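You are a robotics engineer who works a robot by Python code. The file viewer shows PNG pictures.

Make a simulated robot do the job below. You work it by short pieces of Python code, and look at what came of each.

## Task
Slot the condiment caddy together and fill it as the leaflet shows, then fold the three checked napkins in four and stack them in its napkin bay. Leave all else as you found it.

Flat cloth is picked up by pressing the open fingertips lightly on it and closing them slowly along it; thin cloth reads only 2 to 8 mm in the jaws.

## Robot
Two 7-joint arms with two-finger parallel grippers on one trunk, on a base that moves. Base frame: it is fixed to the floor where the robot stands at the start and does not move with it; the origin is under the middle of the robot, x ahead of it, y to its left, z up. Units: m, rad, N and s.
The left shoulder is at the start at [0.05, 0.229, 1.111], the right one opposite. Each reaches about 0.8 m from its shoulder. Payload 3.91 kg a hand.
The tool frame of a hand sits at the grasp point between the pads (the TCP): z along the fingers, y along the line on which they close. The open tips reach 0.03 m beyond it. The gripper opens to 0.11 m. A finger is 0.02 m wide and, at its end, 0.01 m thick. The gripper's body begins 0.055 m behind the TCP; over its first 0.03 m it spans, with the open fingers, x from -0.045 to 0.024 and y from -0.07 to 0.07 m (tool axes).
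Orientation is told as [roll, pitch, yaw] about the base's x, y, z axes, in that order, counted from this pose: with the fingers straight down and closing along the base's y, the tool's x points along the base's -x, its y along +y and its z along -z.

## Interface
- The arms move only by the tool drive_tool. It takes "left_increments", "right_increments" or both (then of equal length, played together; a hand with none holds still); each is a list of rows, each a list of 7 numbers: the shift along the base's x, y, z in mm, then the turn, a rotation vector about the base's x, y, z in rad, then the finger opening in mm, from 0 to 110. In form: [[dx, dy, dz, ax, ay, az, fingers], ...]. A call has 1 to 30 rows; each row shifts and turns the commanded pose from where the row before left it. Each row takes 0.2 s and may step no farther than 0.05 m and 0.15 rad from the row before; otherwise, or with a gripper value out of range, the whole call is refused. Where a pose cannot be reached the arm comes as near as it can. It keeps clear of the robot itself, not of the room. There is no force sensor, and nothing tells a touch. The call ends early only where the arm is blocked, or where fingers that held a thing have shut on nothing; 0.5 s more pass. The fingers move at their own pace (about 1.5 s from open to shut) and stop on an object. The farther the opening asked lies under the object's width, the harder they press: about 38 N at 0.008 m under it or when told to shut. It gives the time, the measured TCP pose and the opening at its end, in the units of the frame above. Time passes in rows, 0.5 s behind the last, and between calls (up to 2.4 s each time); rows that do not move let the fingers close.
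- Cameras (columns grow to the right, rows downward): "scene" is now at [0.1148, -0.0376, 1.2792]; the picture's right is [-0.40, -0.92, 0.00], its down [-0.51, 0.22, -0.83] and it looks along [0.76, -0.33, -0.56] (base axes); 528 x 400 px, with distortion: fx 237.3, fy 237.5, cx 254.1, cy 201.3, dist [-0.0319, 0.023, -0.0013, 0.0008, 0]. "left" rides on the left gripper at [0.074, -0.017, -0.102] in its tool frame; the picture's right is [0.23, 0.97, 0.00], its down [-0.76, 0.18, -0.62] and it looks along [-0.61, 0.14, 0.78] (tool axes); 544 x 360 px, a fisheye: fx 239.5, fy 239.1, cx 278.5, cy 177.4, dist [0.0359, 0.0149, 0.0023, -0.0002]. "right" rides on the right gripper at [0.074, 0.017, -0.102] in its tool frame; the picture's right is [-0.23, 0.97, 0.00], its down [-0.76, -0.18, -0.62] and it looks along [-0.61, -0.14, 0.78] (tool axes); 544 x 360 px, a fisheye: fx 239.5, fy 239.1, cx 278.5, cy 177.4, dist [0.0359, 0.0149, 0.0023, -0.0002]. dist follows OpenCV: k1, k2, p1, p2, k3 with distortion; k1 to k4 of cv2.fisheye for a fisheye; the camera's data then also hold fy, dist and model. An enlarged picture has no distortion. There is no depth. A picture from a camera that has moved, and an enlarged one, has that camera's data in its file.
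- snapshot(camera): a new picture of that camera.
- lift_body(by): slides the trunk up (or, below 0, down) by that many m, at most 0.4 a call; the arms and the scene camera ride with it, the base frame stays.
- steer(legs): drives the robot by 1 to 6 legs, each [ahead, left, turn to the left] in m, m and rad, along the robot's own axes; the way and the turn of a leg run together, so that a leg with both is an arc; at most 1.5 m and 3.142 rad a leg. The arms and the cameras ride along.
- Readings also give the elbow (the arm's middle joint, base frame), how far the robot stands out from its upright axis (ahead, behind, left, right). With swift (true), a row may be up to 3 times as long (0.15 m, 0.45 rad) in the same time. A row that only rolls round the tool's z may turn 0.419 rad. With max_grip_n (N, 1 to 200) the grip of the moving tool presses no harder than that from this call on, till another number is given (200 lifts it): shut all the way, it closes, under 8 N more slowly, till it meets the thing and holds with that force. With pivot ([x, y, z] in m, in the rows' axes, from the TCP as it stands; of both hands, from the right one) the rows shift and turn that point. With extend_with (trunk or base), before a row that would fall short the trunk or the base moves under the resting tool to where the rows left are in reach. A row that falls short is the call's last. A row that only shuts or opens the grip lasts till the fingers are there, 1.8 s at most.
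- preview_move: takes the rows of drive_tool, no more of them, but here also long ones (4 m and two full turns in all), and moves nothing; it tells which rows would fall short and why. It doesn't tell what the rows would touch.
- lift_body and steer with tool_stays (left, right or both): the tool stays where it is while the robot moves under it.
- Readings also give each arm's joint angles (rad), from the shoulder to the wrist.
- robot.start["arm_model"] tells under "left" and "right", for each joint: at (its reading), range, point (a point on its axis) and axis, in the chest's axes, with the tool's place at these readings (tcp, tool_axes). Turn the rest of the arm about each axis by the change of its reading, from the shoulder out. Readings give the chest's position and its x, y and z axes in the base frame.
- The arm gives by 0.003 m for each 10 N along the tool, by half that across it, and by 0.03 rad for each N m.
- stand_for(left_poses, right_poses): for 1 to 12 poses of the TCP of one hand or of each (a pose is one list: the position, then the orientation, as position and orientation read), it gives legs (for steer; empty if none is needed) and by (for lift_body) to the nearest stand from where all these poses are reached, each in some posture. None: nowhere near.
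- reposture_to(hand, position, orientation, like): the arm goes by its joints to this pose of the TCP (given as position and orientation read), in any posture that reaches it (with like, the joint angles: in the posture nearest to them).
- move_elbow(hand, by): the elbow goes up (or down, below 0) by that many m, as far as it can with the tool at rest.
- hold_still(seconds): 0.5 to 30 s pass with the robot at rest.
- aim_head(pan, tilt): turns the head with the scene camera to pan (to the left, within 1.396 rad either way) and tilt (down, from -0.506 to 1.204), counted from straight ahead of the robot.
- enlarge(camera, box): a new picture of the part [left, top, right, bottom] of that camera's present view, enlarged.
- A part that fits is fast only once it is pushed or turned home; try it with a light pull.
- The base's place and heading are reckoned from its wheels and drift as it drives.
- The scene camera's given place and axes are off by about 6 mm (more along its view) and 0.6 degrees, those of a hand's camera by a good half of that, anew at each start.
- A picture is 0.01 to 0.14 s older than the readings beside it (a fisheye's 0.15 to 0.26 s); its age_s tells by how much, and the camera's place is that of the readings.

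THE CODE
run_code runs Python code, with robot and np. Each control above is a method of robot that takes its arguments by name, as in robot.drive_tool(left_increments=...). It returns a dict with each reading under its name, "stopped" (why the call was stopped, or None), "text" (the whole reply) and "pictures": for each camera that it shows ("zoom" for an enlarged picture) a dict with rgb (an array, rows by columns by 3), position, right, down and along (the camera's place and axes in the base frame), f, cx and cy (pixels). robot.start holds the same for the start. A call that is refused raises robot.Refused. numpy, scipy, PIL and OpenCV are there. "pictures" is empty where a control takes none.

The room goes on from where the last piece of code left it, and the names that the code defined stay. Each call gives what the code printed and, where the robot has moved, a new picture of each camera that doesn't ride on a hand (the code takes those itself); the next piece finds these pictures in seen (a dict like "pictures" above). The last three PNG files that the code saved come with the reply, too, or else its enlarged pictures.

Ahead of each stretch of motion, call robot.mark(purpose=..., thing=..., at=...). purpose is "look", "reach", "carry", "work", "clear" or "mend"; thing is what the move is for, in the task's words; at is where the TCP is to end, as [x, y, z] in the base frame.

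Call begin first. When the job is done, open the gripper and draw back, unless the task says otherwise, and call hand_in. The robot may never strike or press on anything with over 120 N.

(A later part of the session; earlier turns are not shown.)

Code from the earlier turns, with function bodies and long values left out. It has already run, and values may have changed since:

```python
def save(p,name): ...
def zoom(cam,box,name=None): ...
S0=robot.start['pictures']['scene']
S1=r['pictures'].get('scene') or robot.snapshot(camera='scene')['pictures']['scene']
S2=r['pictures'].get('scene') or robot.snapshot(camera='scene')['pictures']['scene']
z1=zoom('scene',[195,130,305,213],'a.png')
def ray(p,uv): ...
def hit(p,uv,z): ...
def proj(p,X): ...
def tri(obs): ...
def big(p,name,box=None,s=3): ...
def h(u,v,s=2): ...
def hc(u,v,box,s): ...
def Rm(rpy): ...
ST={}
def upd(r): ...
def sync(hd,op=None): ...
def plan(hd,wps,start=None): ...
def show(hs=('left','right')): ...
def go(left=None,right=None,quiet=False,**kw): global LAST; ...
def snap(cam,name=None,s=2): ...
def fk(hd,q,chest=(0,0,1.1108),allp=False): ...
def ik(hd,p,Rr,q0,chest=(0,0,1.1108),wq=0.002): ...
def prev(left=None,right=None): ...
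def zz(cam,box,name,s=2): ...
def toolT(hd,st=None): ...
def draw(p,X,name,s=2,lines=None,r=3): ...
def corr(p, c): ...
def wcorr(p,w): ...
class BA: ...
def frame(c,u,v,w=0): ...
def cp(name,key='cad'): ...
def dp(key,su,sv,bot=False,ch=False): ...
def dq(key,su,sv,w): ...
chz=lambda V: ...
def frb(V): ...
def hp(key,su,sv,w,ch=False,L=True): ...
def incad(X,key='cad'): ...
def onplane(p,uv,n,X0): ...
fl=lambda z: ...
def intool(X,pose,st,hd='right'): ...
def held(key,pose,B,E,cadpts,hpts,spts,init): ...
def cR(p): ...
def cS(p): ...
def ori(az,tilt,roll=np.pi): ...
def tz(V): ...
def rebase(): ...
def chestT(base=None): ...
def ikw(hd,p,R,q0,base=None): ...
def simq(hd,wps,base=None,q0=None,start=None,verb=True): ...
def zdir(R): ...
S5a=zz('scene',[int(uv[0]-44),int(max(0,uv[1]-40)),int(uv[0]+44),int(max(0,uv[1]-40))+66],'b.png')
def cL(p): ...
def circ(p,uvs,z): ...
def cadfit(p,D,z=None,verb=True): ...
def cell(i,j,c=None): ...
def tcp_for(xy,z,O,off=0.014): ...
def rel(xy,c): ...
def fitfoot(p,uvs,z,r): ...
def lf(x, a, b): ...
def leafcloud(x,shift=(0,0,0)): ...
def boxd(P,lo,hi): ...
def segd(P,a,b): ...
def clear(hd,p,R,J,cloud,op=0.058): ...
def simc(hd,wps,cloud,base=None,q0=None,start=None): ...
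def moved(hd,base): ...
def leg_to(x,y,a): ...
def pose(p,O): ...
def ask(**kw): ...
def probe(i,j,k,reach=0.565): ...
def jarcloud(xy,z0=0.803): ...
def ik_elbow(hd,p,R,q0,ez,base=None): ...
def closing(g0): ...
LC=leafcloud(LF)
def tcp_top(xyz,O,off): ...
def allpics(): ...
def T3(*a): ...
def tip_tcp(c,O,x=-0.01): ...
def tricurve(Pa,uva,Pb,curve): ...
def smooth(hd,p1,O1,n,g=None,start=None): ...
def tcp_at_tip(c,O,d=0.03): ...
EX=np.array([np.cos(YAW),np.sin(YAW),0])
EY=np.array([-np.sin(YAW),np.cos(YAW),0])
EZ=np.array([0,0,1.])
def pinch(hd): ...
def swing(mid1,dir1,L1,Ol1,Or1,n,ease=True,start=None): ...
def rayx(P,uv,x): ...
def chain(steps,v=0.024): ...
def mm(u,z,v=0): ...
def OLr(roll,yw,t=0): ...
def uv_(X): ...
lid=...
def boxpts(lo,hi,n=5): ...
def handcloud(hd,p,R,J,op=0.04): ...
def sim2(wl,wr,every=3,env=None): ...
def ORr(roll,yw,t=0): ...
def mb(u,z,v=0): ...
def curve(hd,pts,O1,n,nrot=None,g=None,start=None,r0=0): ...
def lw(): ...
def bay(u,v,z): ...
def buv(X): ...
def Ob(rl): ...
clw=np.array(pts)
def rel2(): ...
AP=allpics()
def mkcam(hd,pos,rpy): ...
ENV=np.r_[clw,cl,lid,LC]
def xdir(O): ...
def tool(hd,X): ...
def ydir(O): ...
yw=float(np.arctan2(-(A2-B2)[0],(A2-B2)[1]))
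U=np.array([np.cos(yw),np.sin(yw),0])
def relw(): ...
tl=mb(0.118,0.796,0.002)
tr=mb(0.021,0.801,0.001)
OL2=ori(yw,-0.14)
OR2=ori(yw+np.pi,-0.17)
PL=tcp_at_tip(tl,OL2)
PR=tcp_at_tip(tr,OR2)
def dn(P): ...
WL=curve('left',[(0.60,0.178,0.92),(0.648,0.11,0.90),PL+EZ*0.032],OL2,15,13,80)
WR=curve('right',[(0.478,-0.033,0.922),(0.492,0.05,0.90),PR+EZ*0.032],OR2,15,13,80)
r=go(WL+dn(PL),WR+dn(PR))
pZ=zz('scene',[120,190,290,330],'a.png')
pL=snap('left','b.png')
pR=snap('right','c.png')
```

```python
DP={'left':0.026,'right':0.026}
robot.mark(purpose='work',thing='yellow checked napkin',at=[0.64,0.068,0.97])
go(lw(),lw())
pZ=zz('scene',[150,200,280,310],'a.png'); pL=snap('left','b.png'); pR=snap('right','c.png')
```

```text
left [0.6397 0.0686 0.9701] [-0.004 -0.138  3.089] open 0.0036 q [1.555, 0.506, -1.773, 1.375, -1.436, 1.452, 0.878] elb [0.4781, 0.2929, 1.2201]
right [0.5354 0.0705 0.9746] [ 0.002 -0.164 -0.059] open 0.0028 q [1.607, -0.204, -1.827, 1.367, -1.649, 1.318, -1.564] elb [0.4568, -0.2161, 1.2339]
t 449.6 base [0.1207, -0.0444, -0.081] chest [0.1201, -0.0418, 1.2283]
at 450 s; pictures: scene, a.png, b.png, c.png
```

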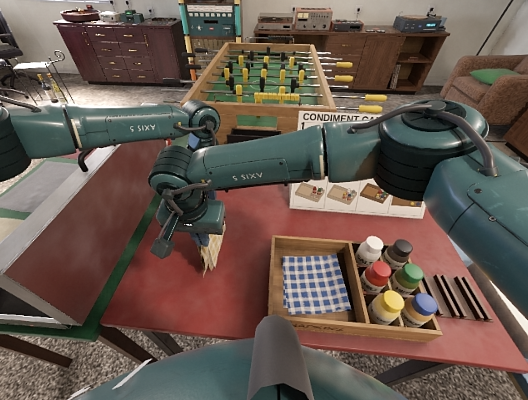

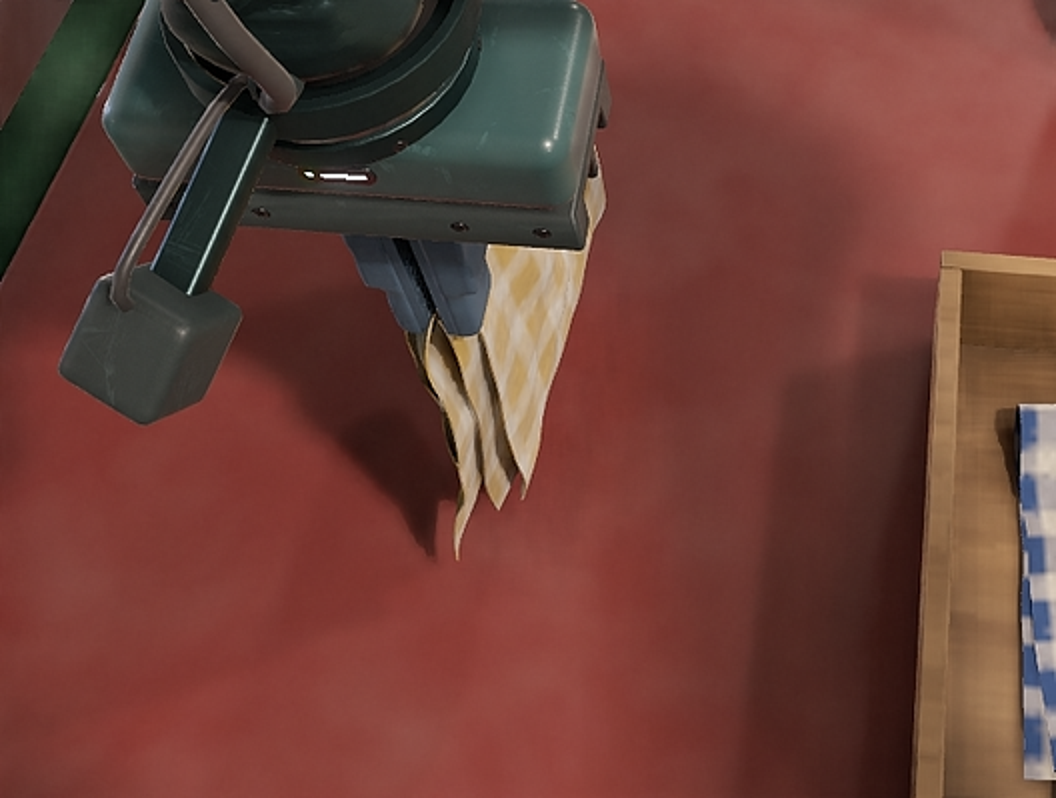

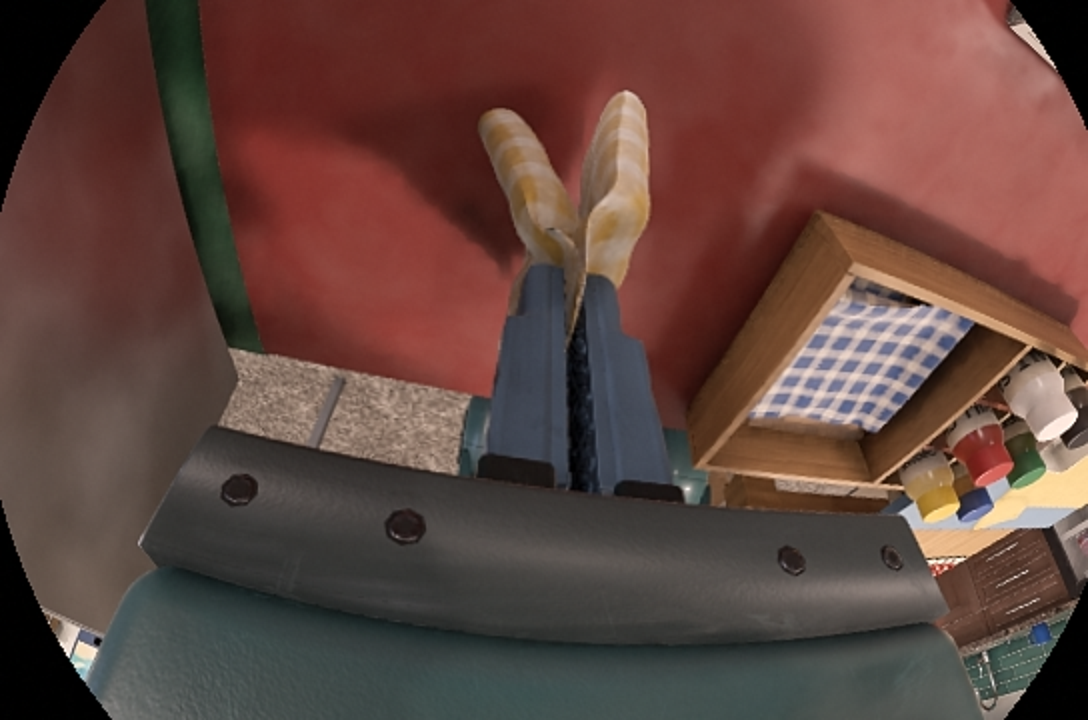

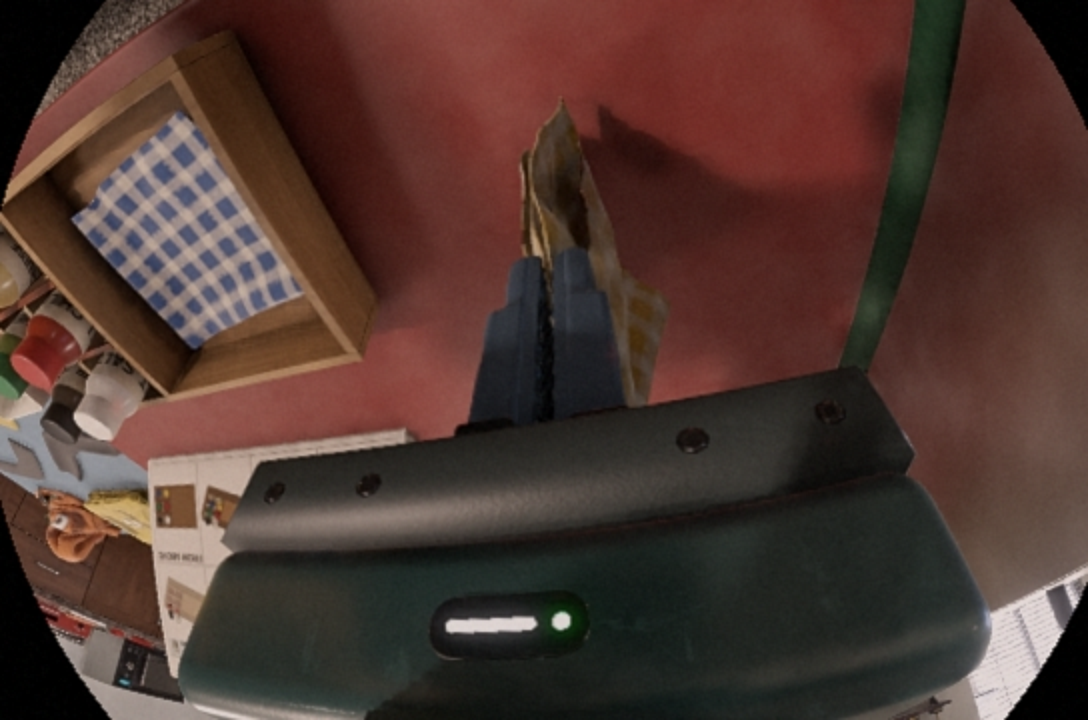

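```python
pZ=zz('scene',[275,245,365,325],'a.png'); pRz=zz('right',[25,45,165,185],'b.png'); pLz=zz('left',[365,125,495,235],'c.png')
```

```text
at 452 s; pictures: a.png, b.png, c.png
```

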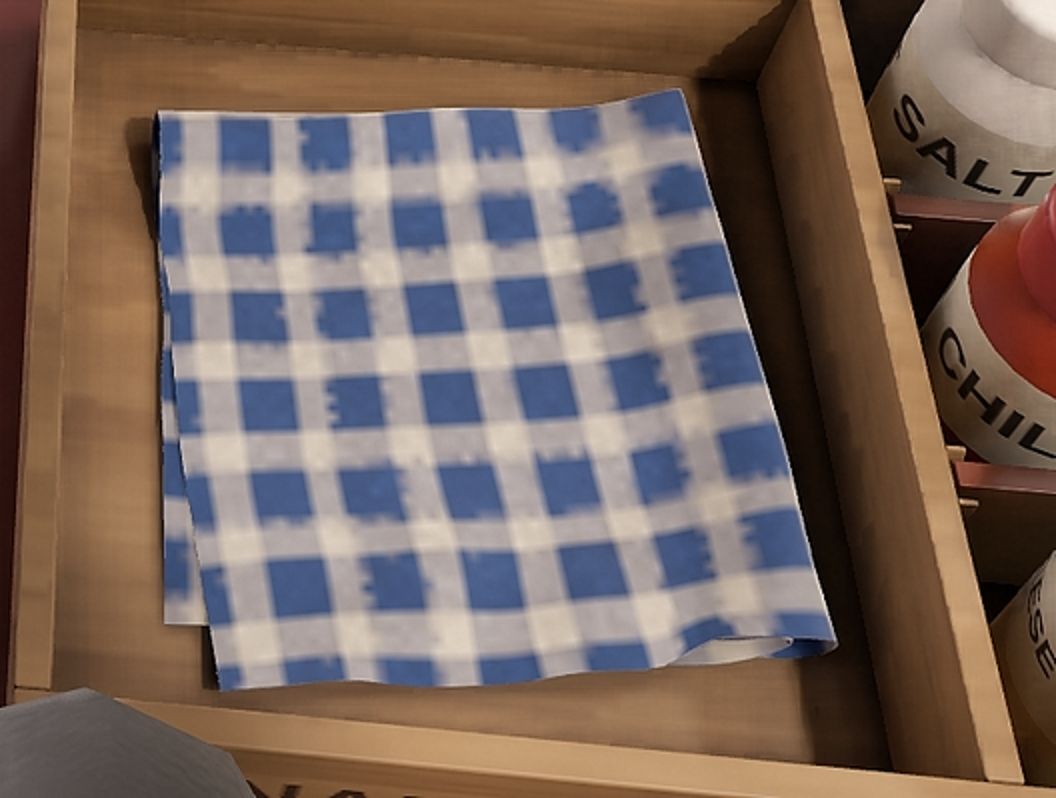

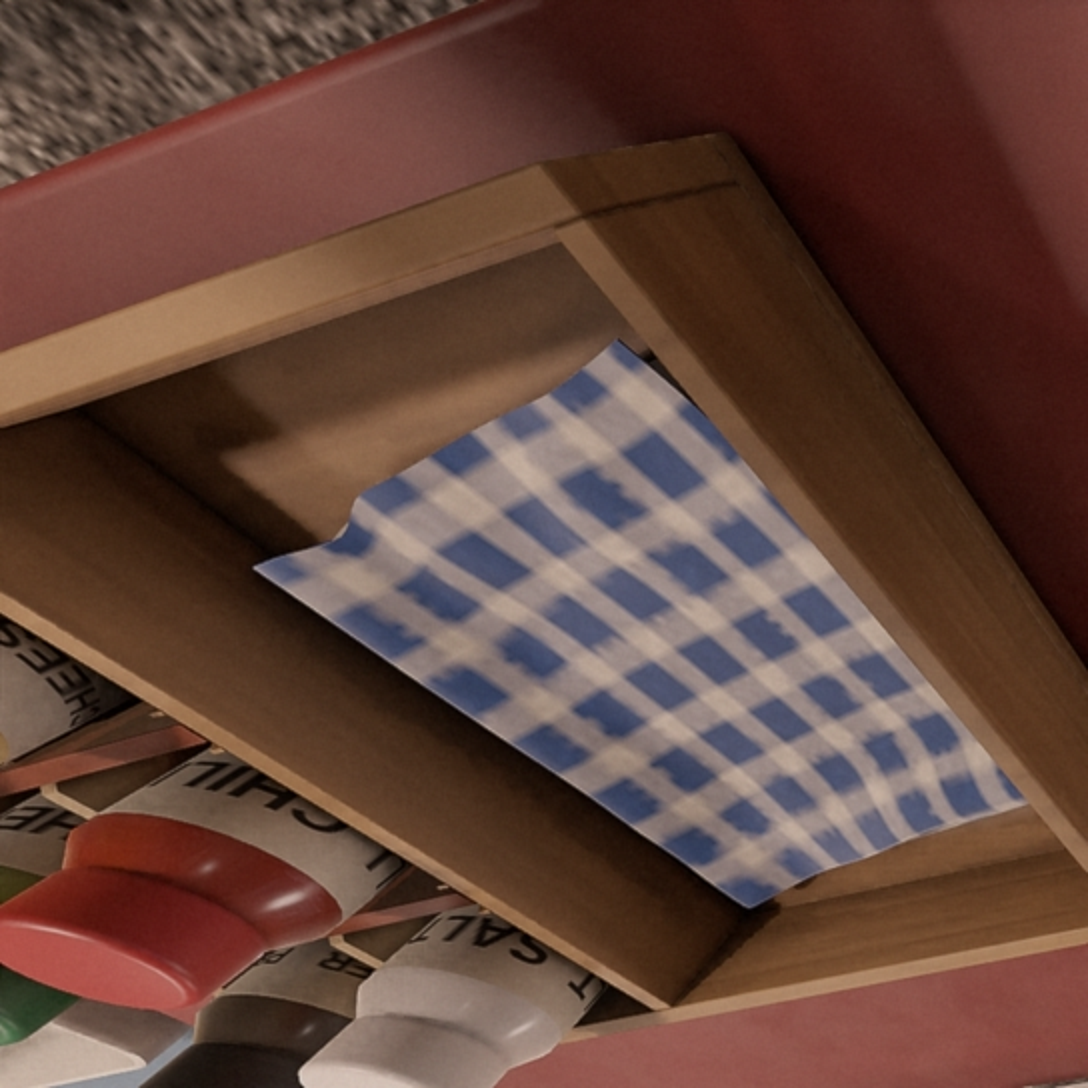

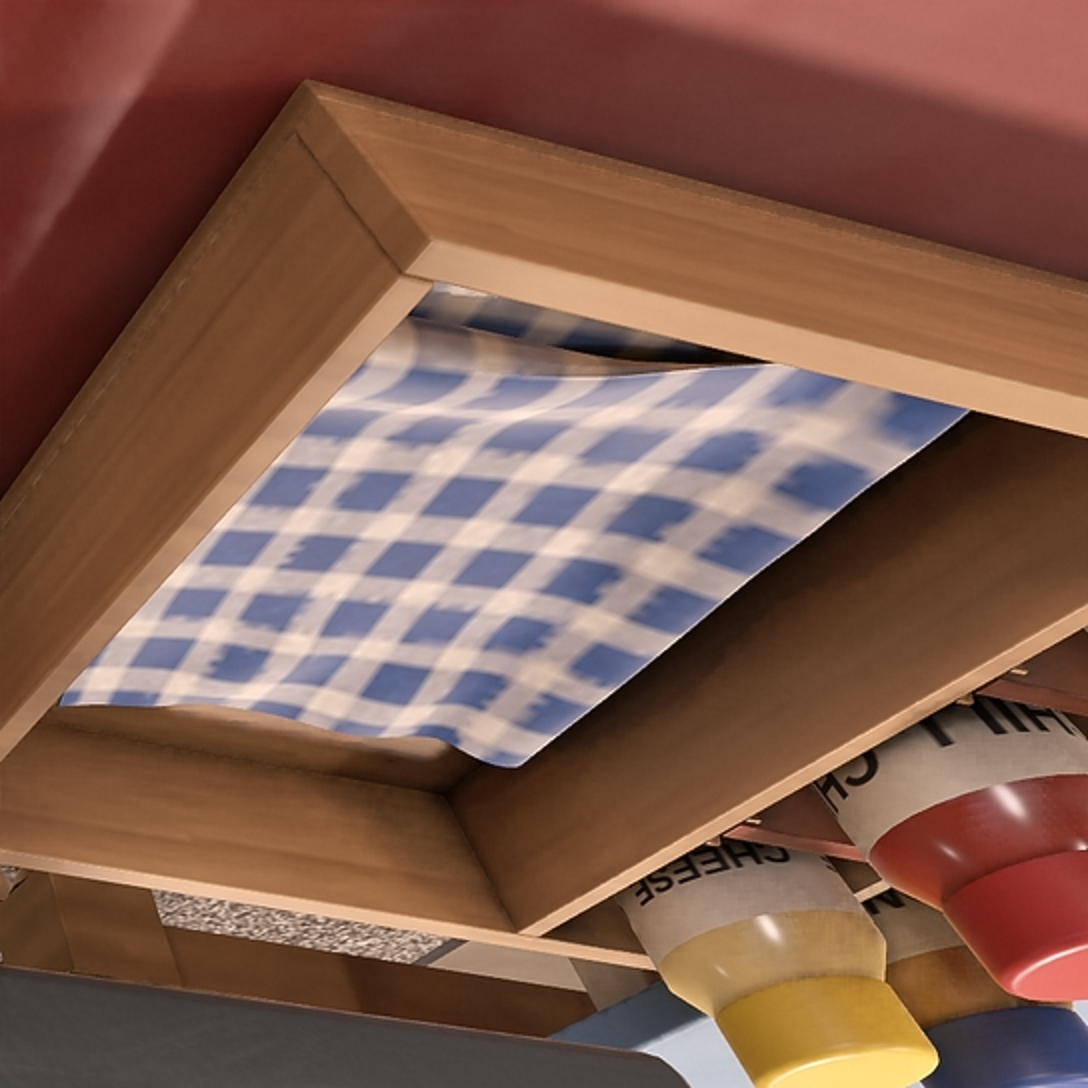

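```python
S_,L_,R_=cS(pZ),cL(pLz),cR(pRz)
def rep(n,*a):
    X,e=T3(*a); print(n,buv(X),X[2].round(4),e)
rep('near right',(S_,(835,645)),(R_,(254,568)),(L_,(515,767)))
rep('far right',(S_,(682,90)),(R_,(750,908)))
rep('near left',(S_,(220,690)),(R_,(617,341)),(L_,(60,705)))
rep('mid',(S_,(452,398)),(R_,(660,688)),(L_,(405,560)))
rep('mid2',(S_,(637,380)),(R_,(608,715)),(L_,(580,582)))
rep('far',(S_,(412,130)),(R_,(915,808)))
print(buv(hit(S_,h(160,112),0.83)))
a,b=pinch('left'),pinch('right'); Ld=np.linalg.norm((a-b)[:2]); dz=(a-b)[2]; dd=EX*Ld+EZ*dz; Lf=np.linalg.norm(dd); print(buv(a),buv(b),Ld,dz)
```

```text
near right [[-0.0569 -0.0793]] 0.8209 [0.0037, 0.0057, 0.0027]
far right [[ 0.0882 -0.0666]] 0.8238 [0.0048, 0.0048]
near left [[-0.0763  0.0585]] 0.8114 [0.0033, 0.0039, 0.0009]
mid [[ 0.0002 -0.0017]] 0.8147 [0.0063, 0.0128, 0.0087]
mid2 [[ 0.0083 -0.0464]] 0.8108 [0.0034, 0.0052, 0.0026]
far [[0.082  0.0016]] 0.7954 [0.0005, 0.0005]
[[0.0591 0.075 ]]
[[0.1096 0.2631]] [[0.0114 0.2611]] 0.0982399915636755 -0.004981475082787679
at 452 s; pictures: none, as the robot has not moved
```

```python
st=[(bay(0.016,0.16,0.945),dd,Lf,*Ob(0.0),0.024),(bay(0.009,0.075,0.925),dd,Lf,*Ob(0.12),0.022),(bay(0.008,0.025,0.887),dd,Lf,*Ob(0.22),0.018),(bay(0.008,-0.002,0.86),dd,Lf,*Ob(0.28),0.016),(bay(0.008,-0.036,0.841),dd,Lf,*Ob(0.3),0.014)]
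WL,WR=chain(st); sim2(WL,WR,7,np.r_[clw,lid,LC])
robot.mark(purpose='carry',thing='yellow checked napkin',at=[0.569,-0.22,0.863])
go(WL,WR)
pZ=zz('scene',[245,210,385,340],'a.png'); pL=snap('left','b.png'); pR=snap('right','c.png')
```

```text
7 L [ 0.583 -0.073  0.958] [ 1.5  0.2 -1.7  1.4 -1.4  1.4  1.1] R [ 0.477 -0.065  0.963] [ 1.7  0.2 -1.9  1.9 -1.8  1.3 -1.4] err 0.0 hh 0.020 fore Lenv 0.075 fing Renv 0.080 fing
14 L [ 0.572 -0.169  0.901] [ 1.3  0.  -1.7  1.1 -1.5  1.2  1.1] R [ 0.466 -0.162  0.905] [ 1.6  0.3 -2.1  2.  -1.9  1.3 -1.4] err 0.0 hh 0.024 box Lenv 0.042 fing Renv 0.045 fing
19 L [ 0.569 -0.219  0.863] [ 1.2 -0.2 -1.7  0.9 -1.5  1.1  1. ] R [ 0.463 -0.212  0.868] [ 1.6  0.4 -2.3  2.  -2.   1.3 -1.4] err 0.0 hh 0.024 box Lenv 0.035 fing Renv 0.037 fing
left [ 0.5671 -0.2193  0.8631] [ 0.295 -0.14   3.032] open 0.0036 q [1.243, -0.168, -1.721, 0.867, -1.471, 1.117, 0.97] elb [0.4671, 0.0899, 1.128]
right [ 0.4625 -0.2149  0.8671] [-0.3   -0.158 -0.018] open 0.0028 q [1.602, 0.389, -2.265, 2.03, -2.014, 1.272, -1.391] elb [0.4359, -0.4, 1.2249]
t 455.8 base [0.1207, -0.0444, -0.081] chest [0.12, -0.0418, 1.2285]
at 456 s; pictures: scene, a.png, b.png, c.png
```

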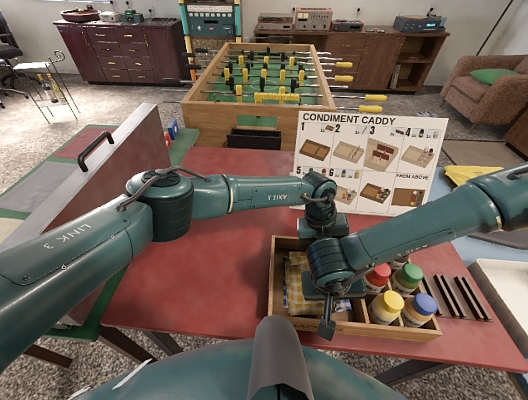

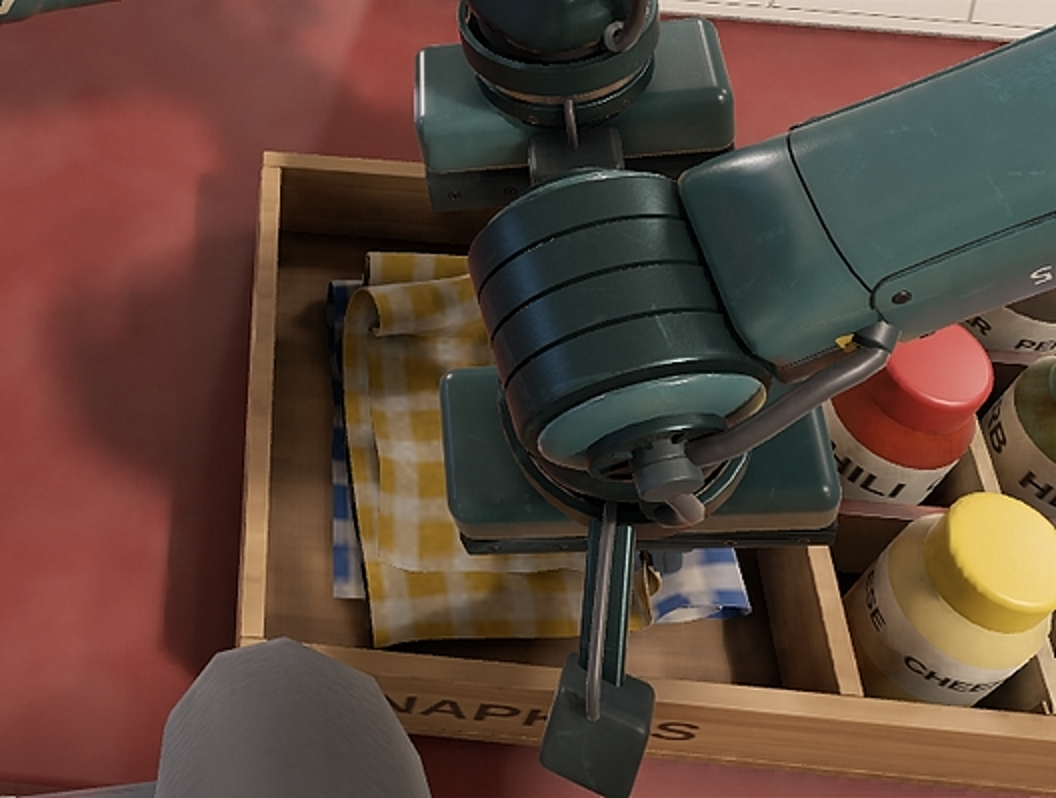

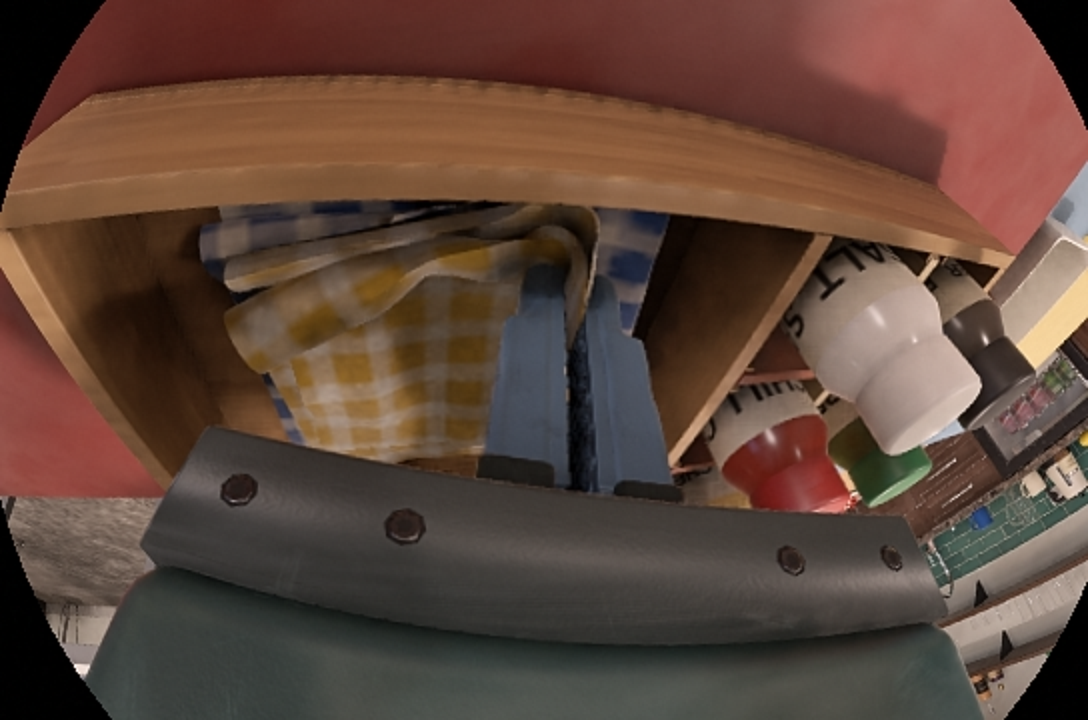

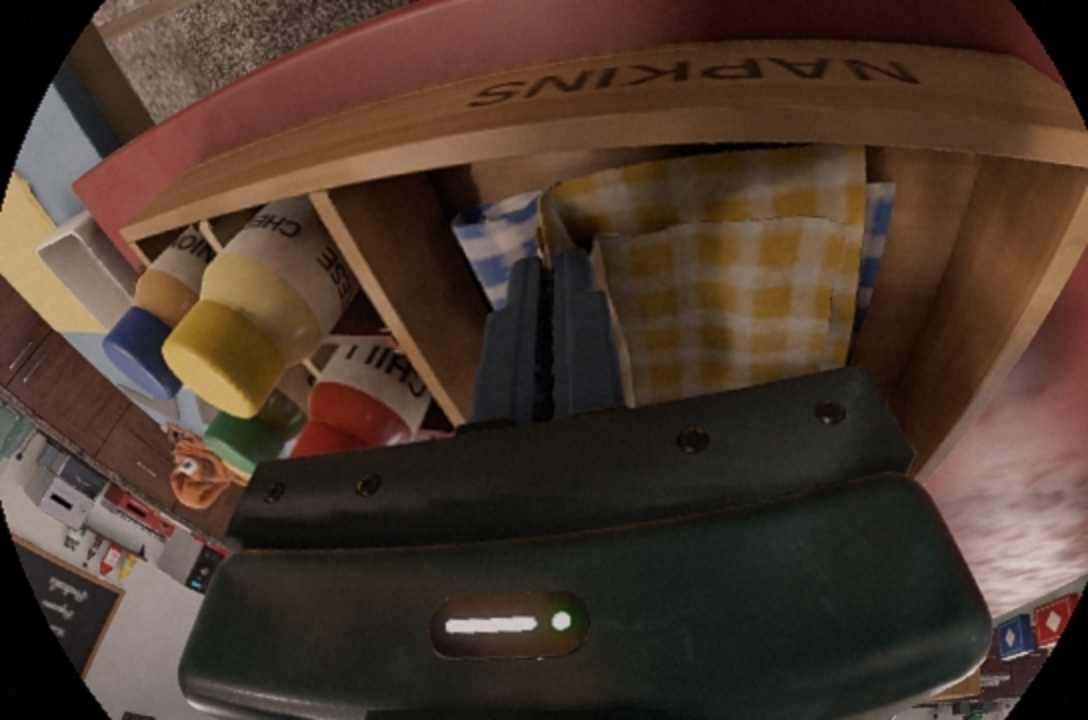

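```python
robot.mark(purpose='clear',thing='yellow checked napkin',at=[0.567,-0.246,0.94])
def rel2(): return [dict(g=20,n=1),dict(d=-EY*0.012+EZ*0.001,n=1),dict(d=-EY*0.012+EZ*0.007,n=1),dict(d=-EY*0.004+EZ*0.016,n=1),dict(d=EZ*0.025,n=1),dict(d=EZ*0.025,n=1)]
go(rel2(),rel2())
pZ=zz('scene',[265,235,375,330],'a.png'); pL=snap('left','b.png'); pR=snap('right','c.png')
```

```text
left [ 0.5655 -0.2469  0.937 ] [ 0.297 -0.139  3.033] open 0.0196 q [1.365, -0.215, -1.66, 0.892, -1.428, 1.216, 1.045] elb [0.472, 0.075, 1.168]
right [ 0.4601 -0.2428  0.9413] [-0.3   -0.159 -0.019] open 0.0198 q [1.733, 0.578, -2.159, 2.194, -1.916, 1.393, -1.503] elb [0.4058, -0.45, 1.2629]
t 457.7 base [0.1207, -0.0444, -0.081] chest [0.12, -0.0416, 1.2304]
at 458 s; pictures: scene, a.png, b.png, c.png
```

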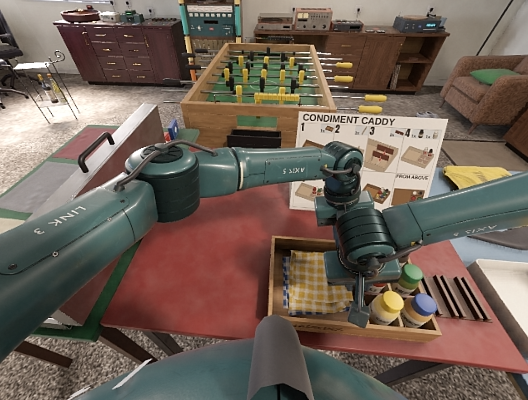

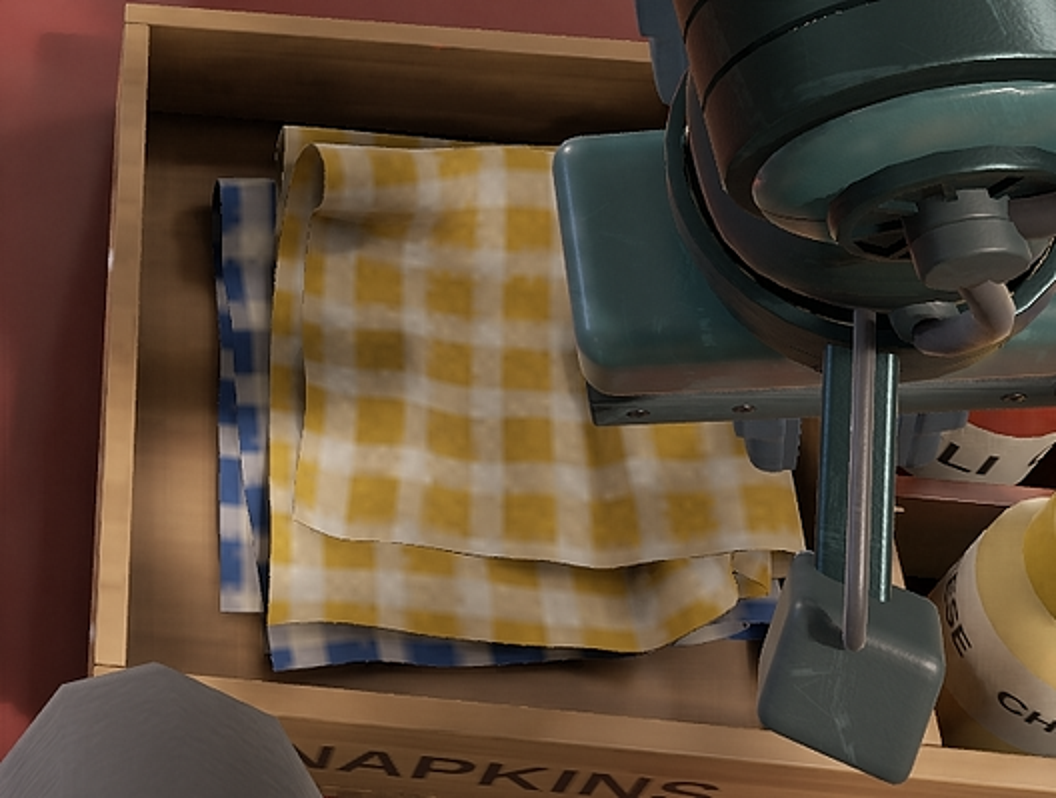

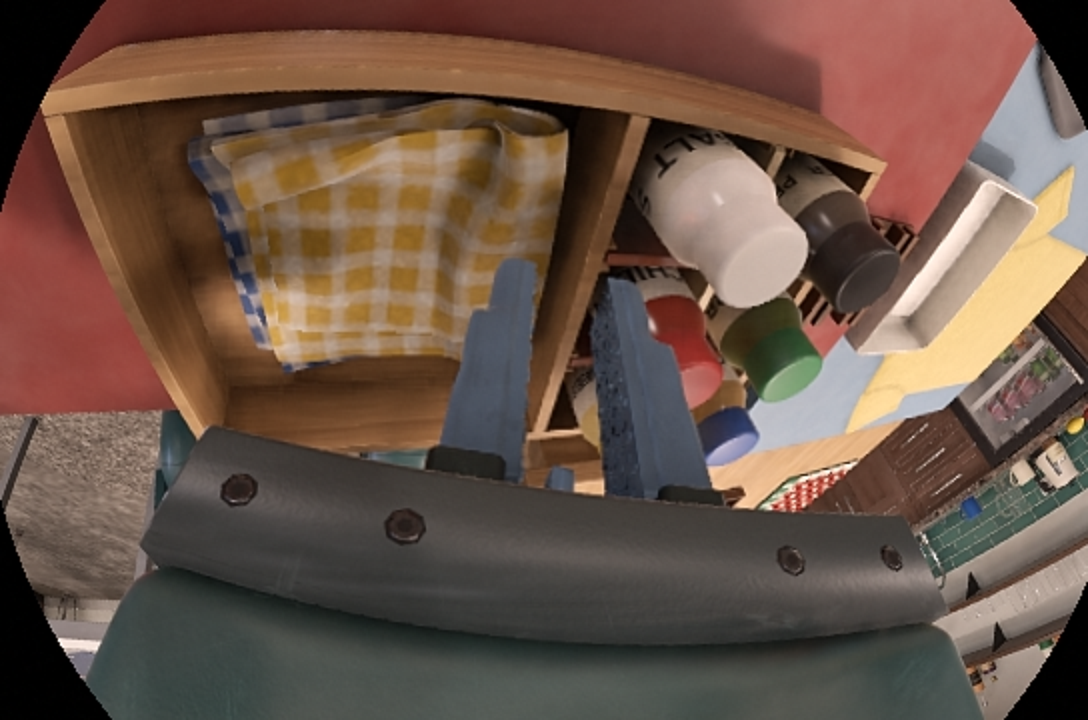

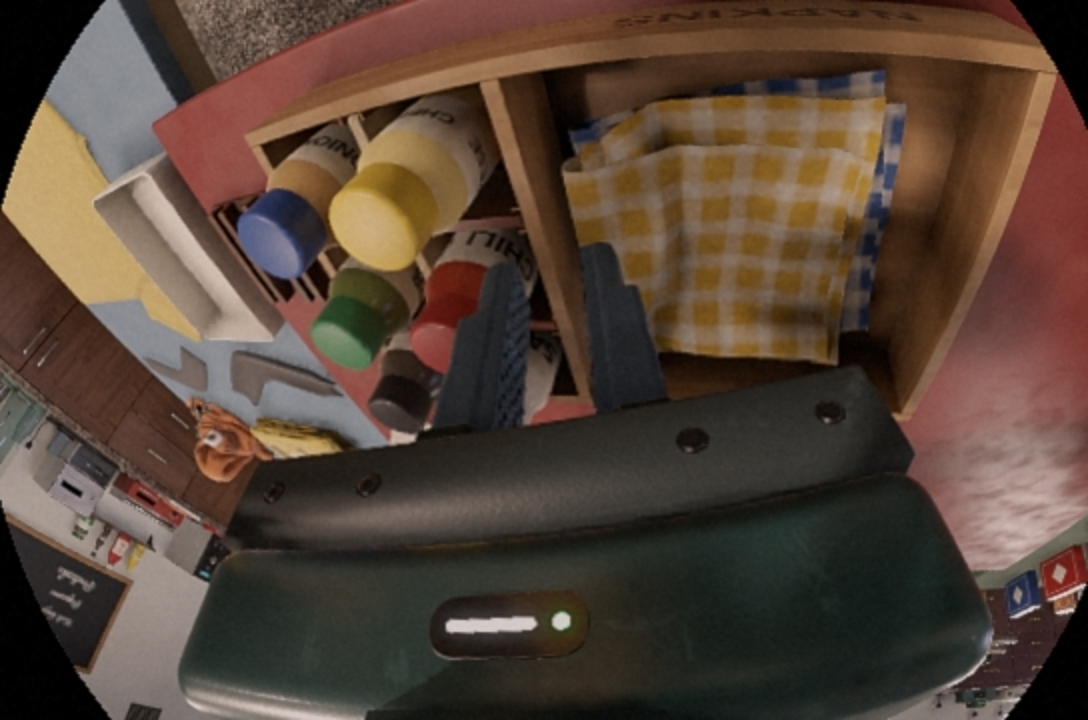

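```python
pLz=zz('left',[85,35,295,195],'a.png'); pRz=zz('right',[75,185,155,255],'b.png')
print([k for k in AP if not k.startswith('AP.')][:400])
```

```text
['seen.scene', 'S0', 'S1', 'z1', 'S2', 'z2', 'z3', 'L0', 'p', 'Z2a', 'Z2b', 'Zr', 'P', 'R1', 'R1z', 'A1', 'B1', 'C1', 'F1', 'D1', 'E1', 'C2', 'D2', 'B3', 'A3', 'B4', 'C4', 'E4', 'C5', 'E5', 'C6', 'E6', 'C7', 'E7', 'C8', 'E8', 'e7', 'e8', 'e6', 'B9', 'E9', 'B10', 'E10', 'B11', 'E11', 'B12', 'E12', 'E13', 'E14', 'B15', 'E15', 'B16', 'E16', 'E17', 'W1', 'E18', 'w1', 'W3', 's0', 's1', 'L1', 'S3', 'S3a', 'L1a', 'L1b', 'S3b', 'L1c', 'S3c', 's3a', 's3c', 'l1a', 'L2', 'L2a', 'L3', 'L3a', 'R4', 'L3b', 'L3c', 'S4', 'S4a', 'S5', 'S5a', 'L3d', 'L3e', 'S5b', 'l3d', 'l3e', 'L4', 'L4f', 'S6', 'L4a', 'L4b', 'L5', 'L6', 'L7', 'L8', 'S8', 'l8', 's8', 'p1', 'S9', 'L9', 'S10', 'S11', 'S11a', 'L10', 's11', 's4', 'l3b', 'R5', 'R6', 'R7', 'L11', 'L11a', 'l11', 'L12', 'L12f', 'L13', 'L14', 'S14', 's14', 'l14', 'S15', 'L16', 'S16', 'L17', 'L18', 'S18', 's18', 'l18', 'S19', 'L20', 'L20a', 'S20', 'S20b', 'l20', 'L21', 'S21', 'L22', 'L23', 'S23', 'S24', 'L24', 'L24a', 'S25', 'S26', 'L27', 'S27', 'A0', 'A1_', 'S28', 'R29', 'R29f', 'R30', 'pR', 'pS', 'pz', 'p2', 'p3', 'p4', 'pl', 'pr', 'pb1', 'pL1', 'pb2', 'p5', 'S_', 'L_', 'R_', 'pb3', 'R2', 'pS2', 'pR2', 'pL2', 'pL', 'pS1', 'pa', 'pb_', 'pc', 'pN', 'pz2', 'pZ', 'pZ2', 'pY']
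at 458 s; pictures: a.png, b.png
```

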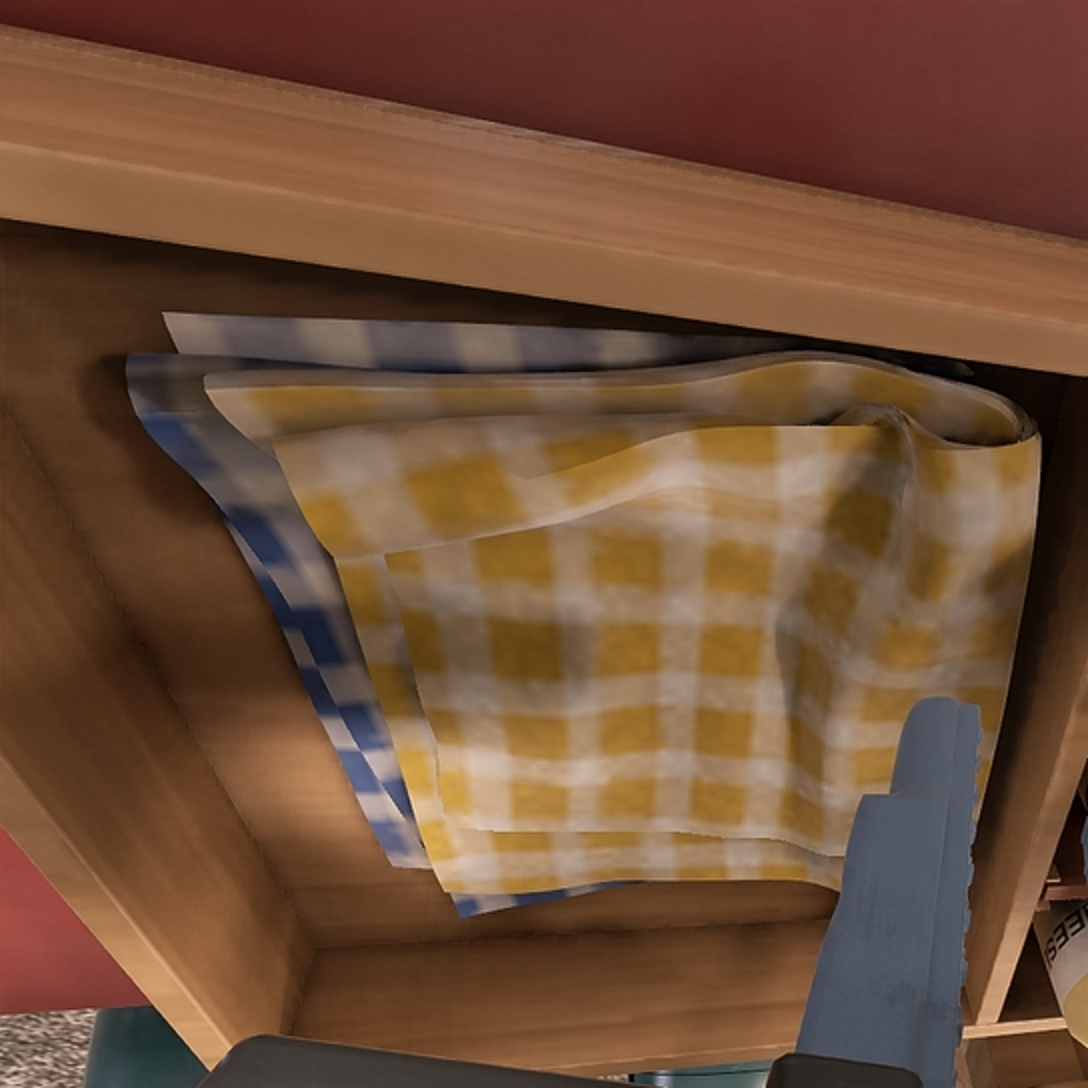

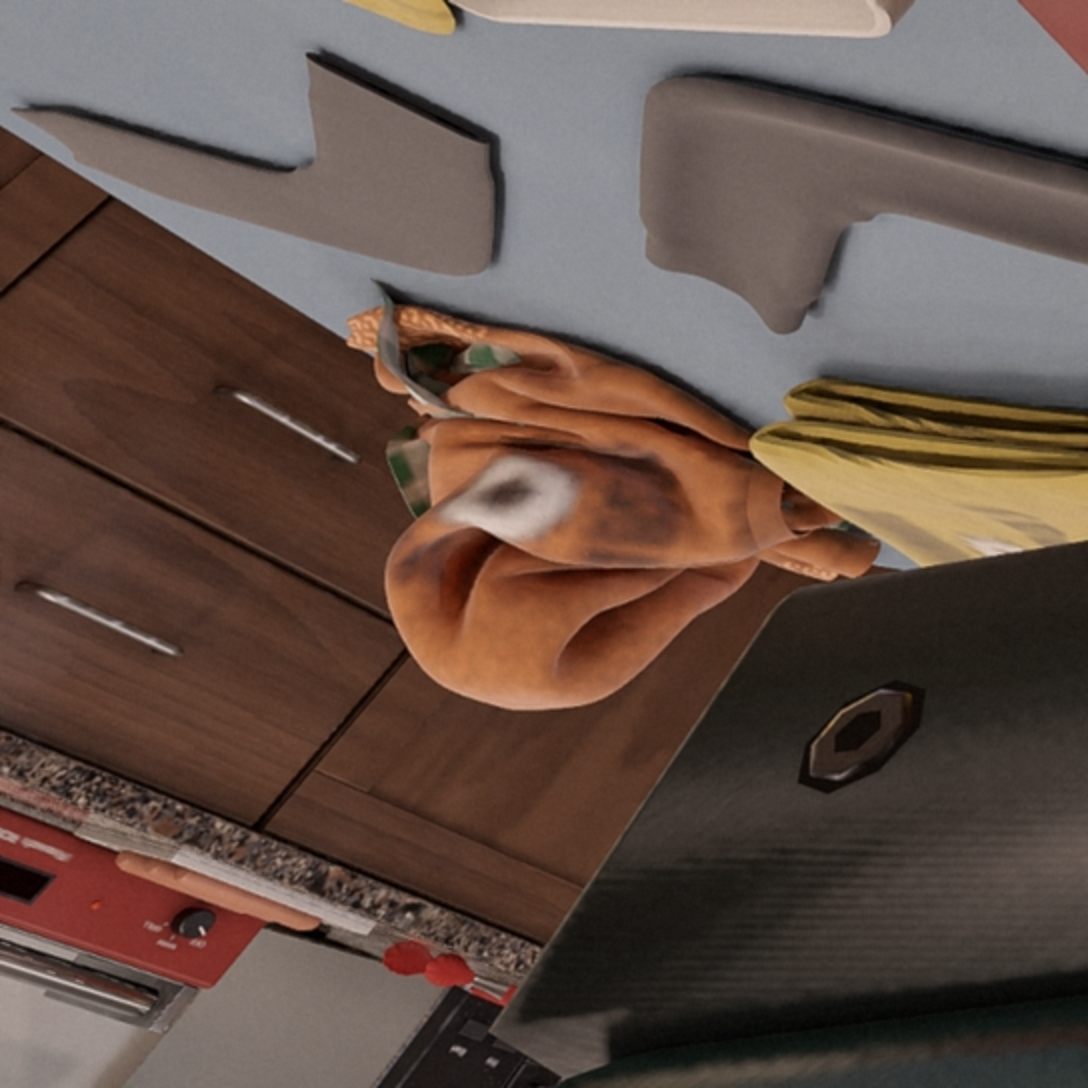

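```python
big(S0,'a.png',None,2); big(S1,'b.png',None,2)
X=np.array([[0.9,-1.10,0.83]]); res=[]
AP={k:v for k,v in allpics().items() if not k.startswith('AP.')}
for k,p in AP.items():
    try:
        d=X[0]-np.array(p['position'])
        if d@np.array(p['along'])<0.3*np.linalg.norm(d): continue
        u,v=proj(p,X)[0]; H,W=p['rgb'].shape[:2]
        if not(10<u<W-10 and 10<v<H-10): continue
        res.append((round(float(p['f']/np.linalg.norm(d))),k,round(u),round(v),np.round(p['position'],2).tolist()))
    except Exception as e: pass
for r in sorted(res,key=lambda r:-r[0])[:20]: print(r)
```

```text
(1265, 'S5a', 227, 210, [0.36, -0.23, 1.26])
(908, 'pRz', 341, 276, [0.37, -0.19, 1.02])
(819, 'z1', 168, 158, [0.08, -0.08, 1.29])
(251, 'L12f', 469, 58, [0.99, -0.16, 1.0])
(225, 'pR', 120, 226, [0.37, -0.19, 1.02])
(218, 'L11', 471, 62, [0.97, -0.02, 1.02])
(213, 'S5', 314, 109, [0.36, -0.23, 1.26])
(213, 'S11', 314, 109, [0.36, -0.23, 1.26])
(199, 'L24', 504, 113, [0.72, -0.04, 1.36])
(171, 'S2', 230, 163, [0.08, -0.08, 1.29])
(170, 'S0', 383, 149, [0.11, -0.04, 1.28])
(105, 'L24a', 438, 224, [0.72, -0.04, 1.36])
at 458 s; pictures: a.png, b.png
```

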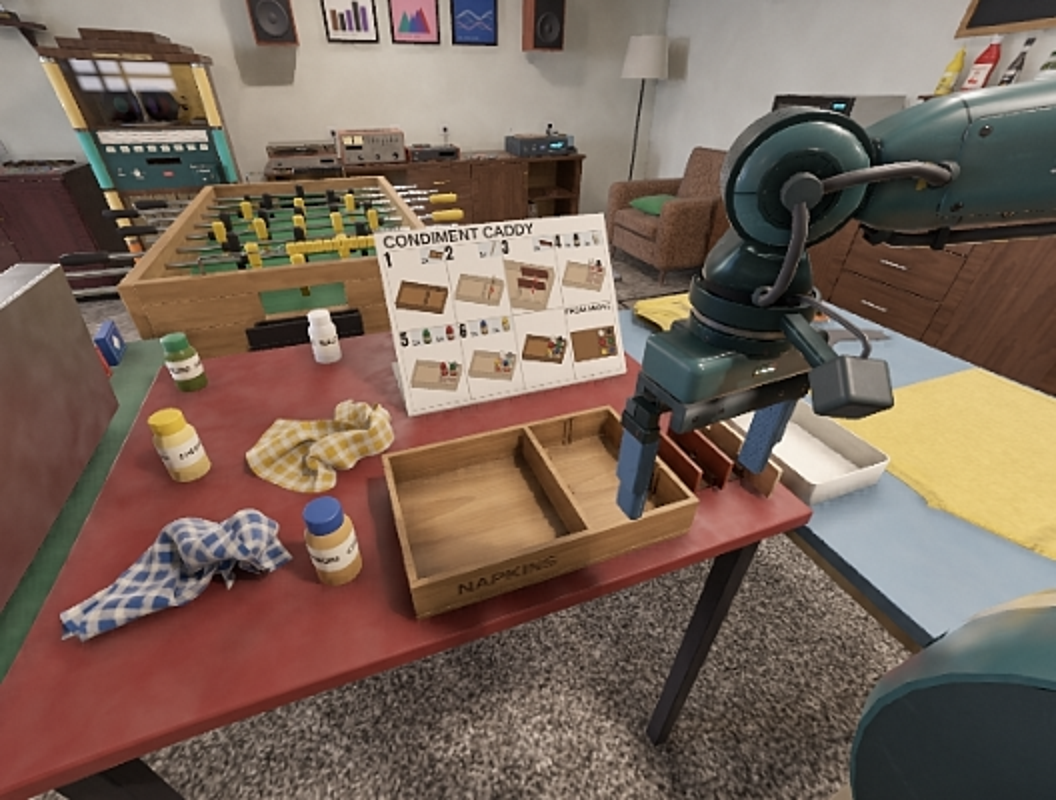

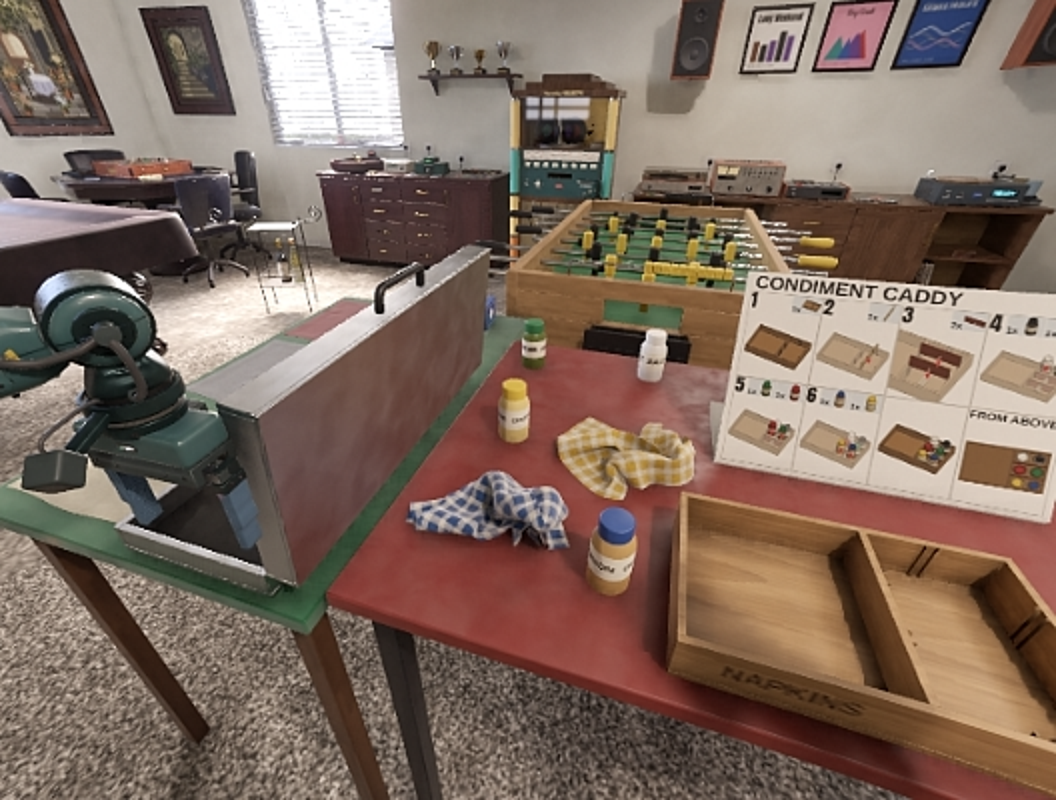

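```python
big(S5a,'a.png',None,2); big(z1,'b.png',None,2); big(S2,'c.png',None,2)
```

```text
at 458 s; pictures: a.png, b.png, c.png
```

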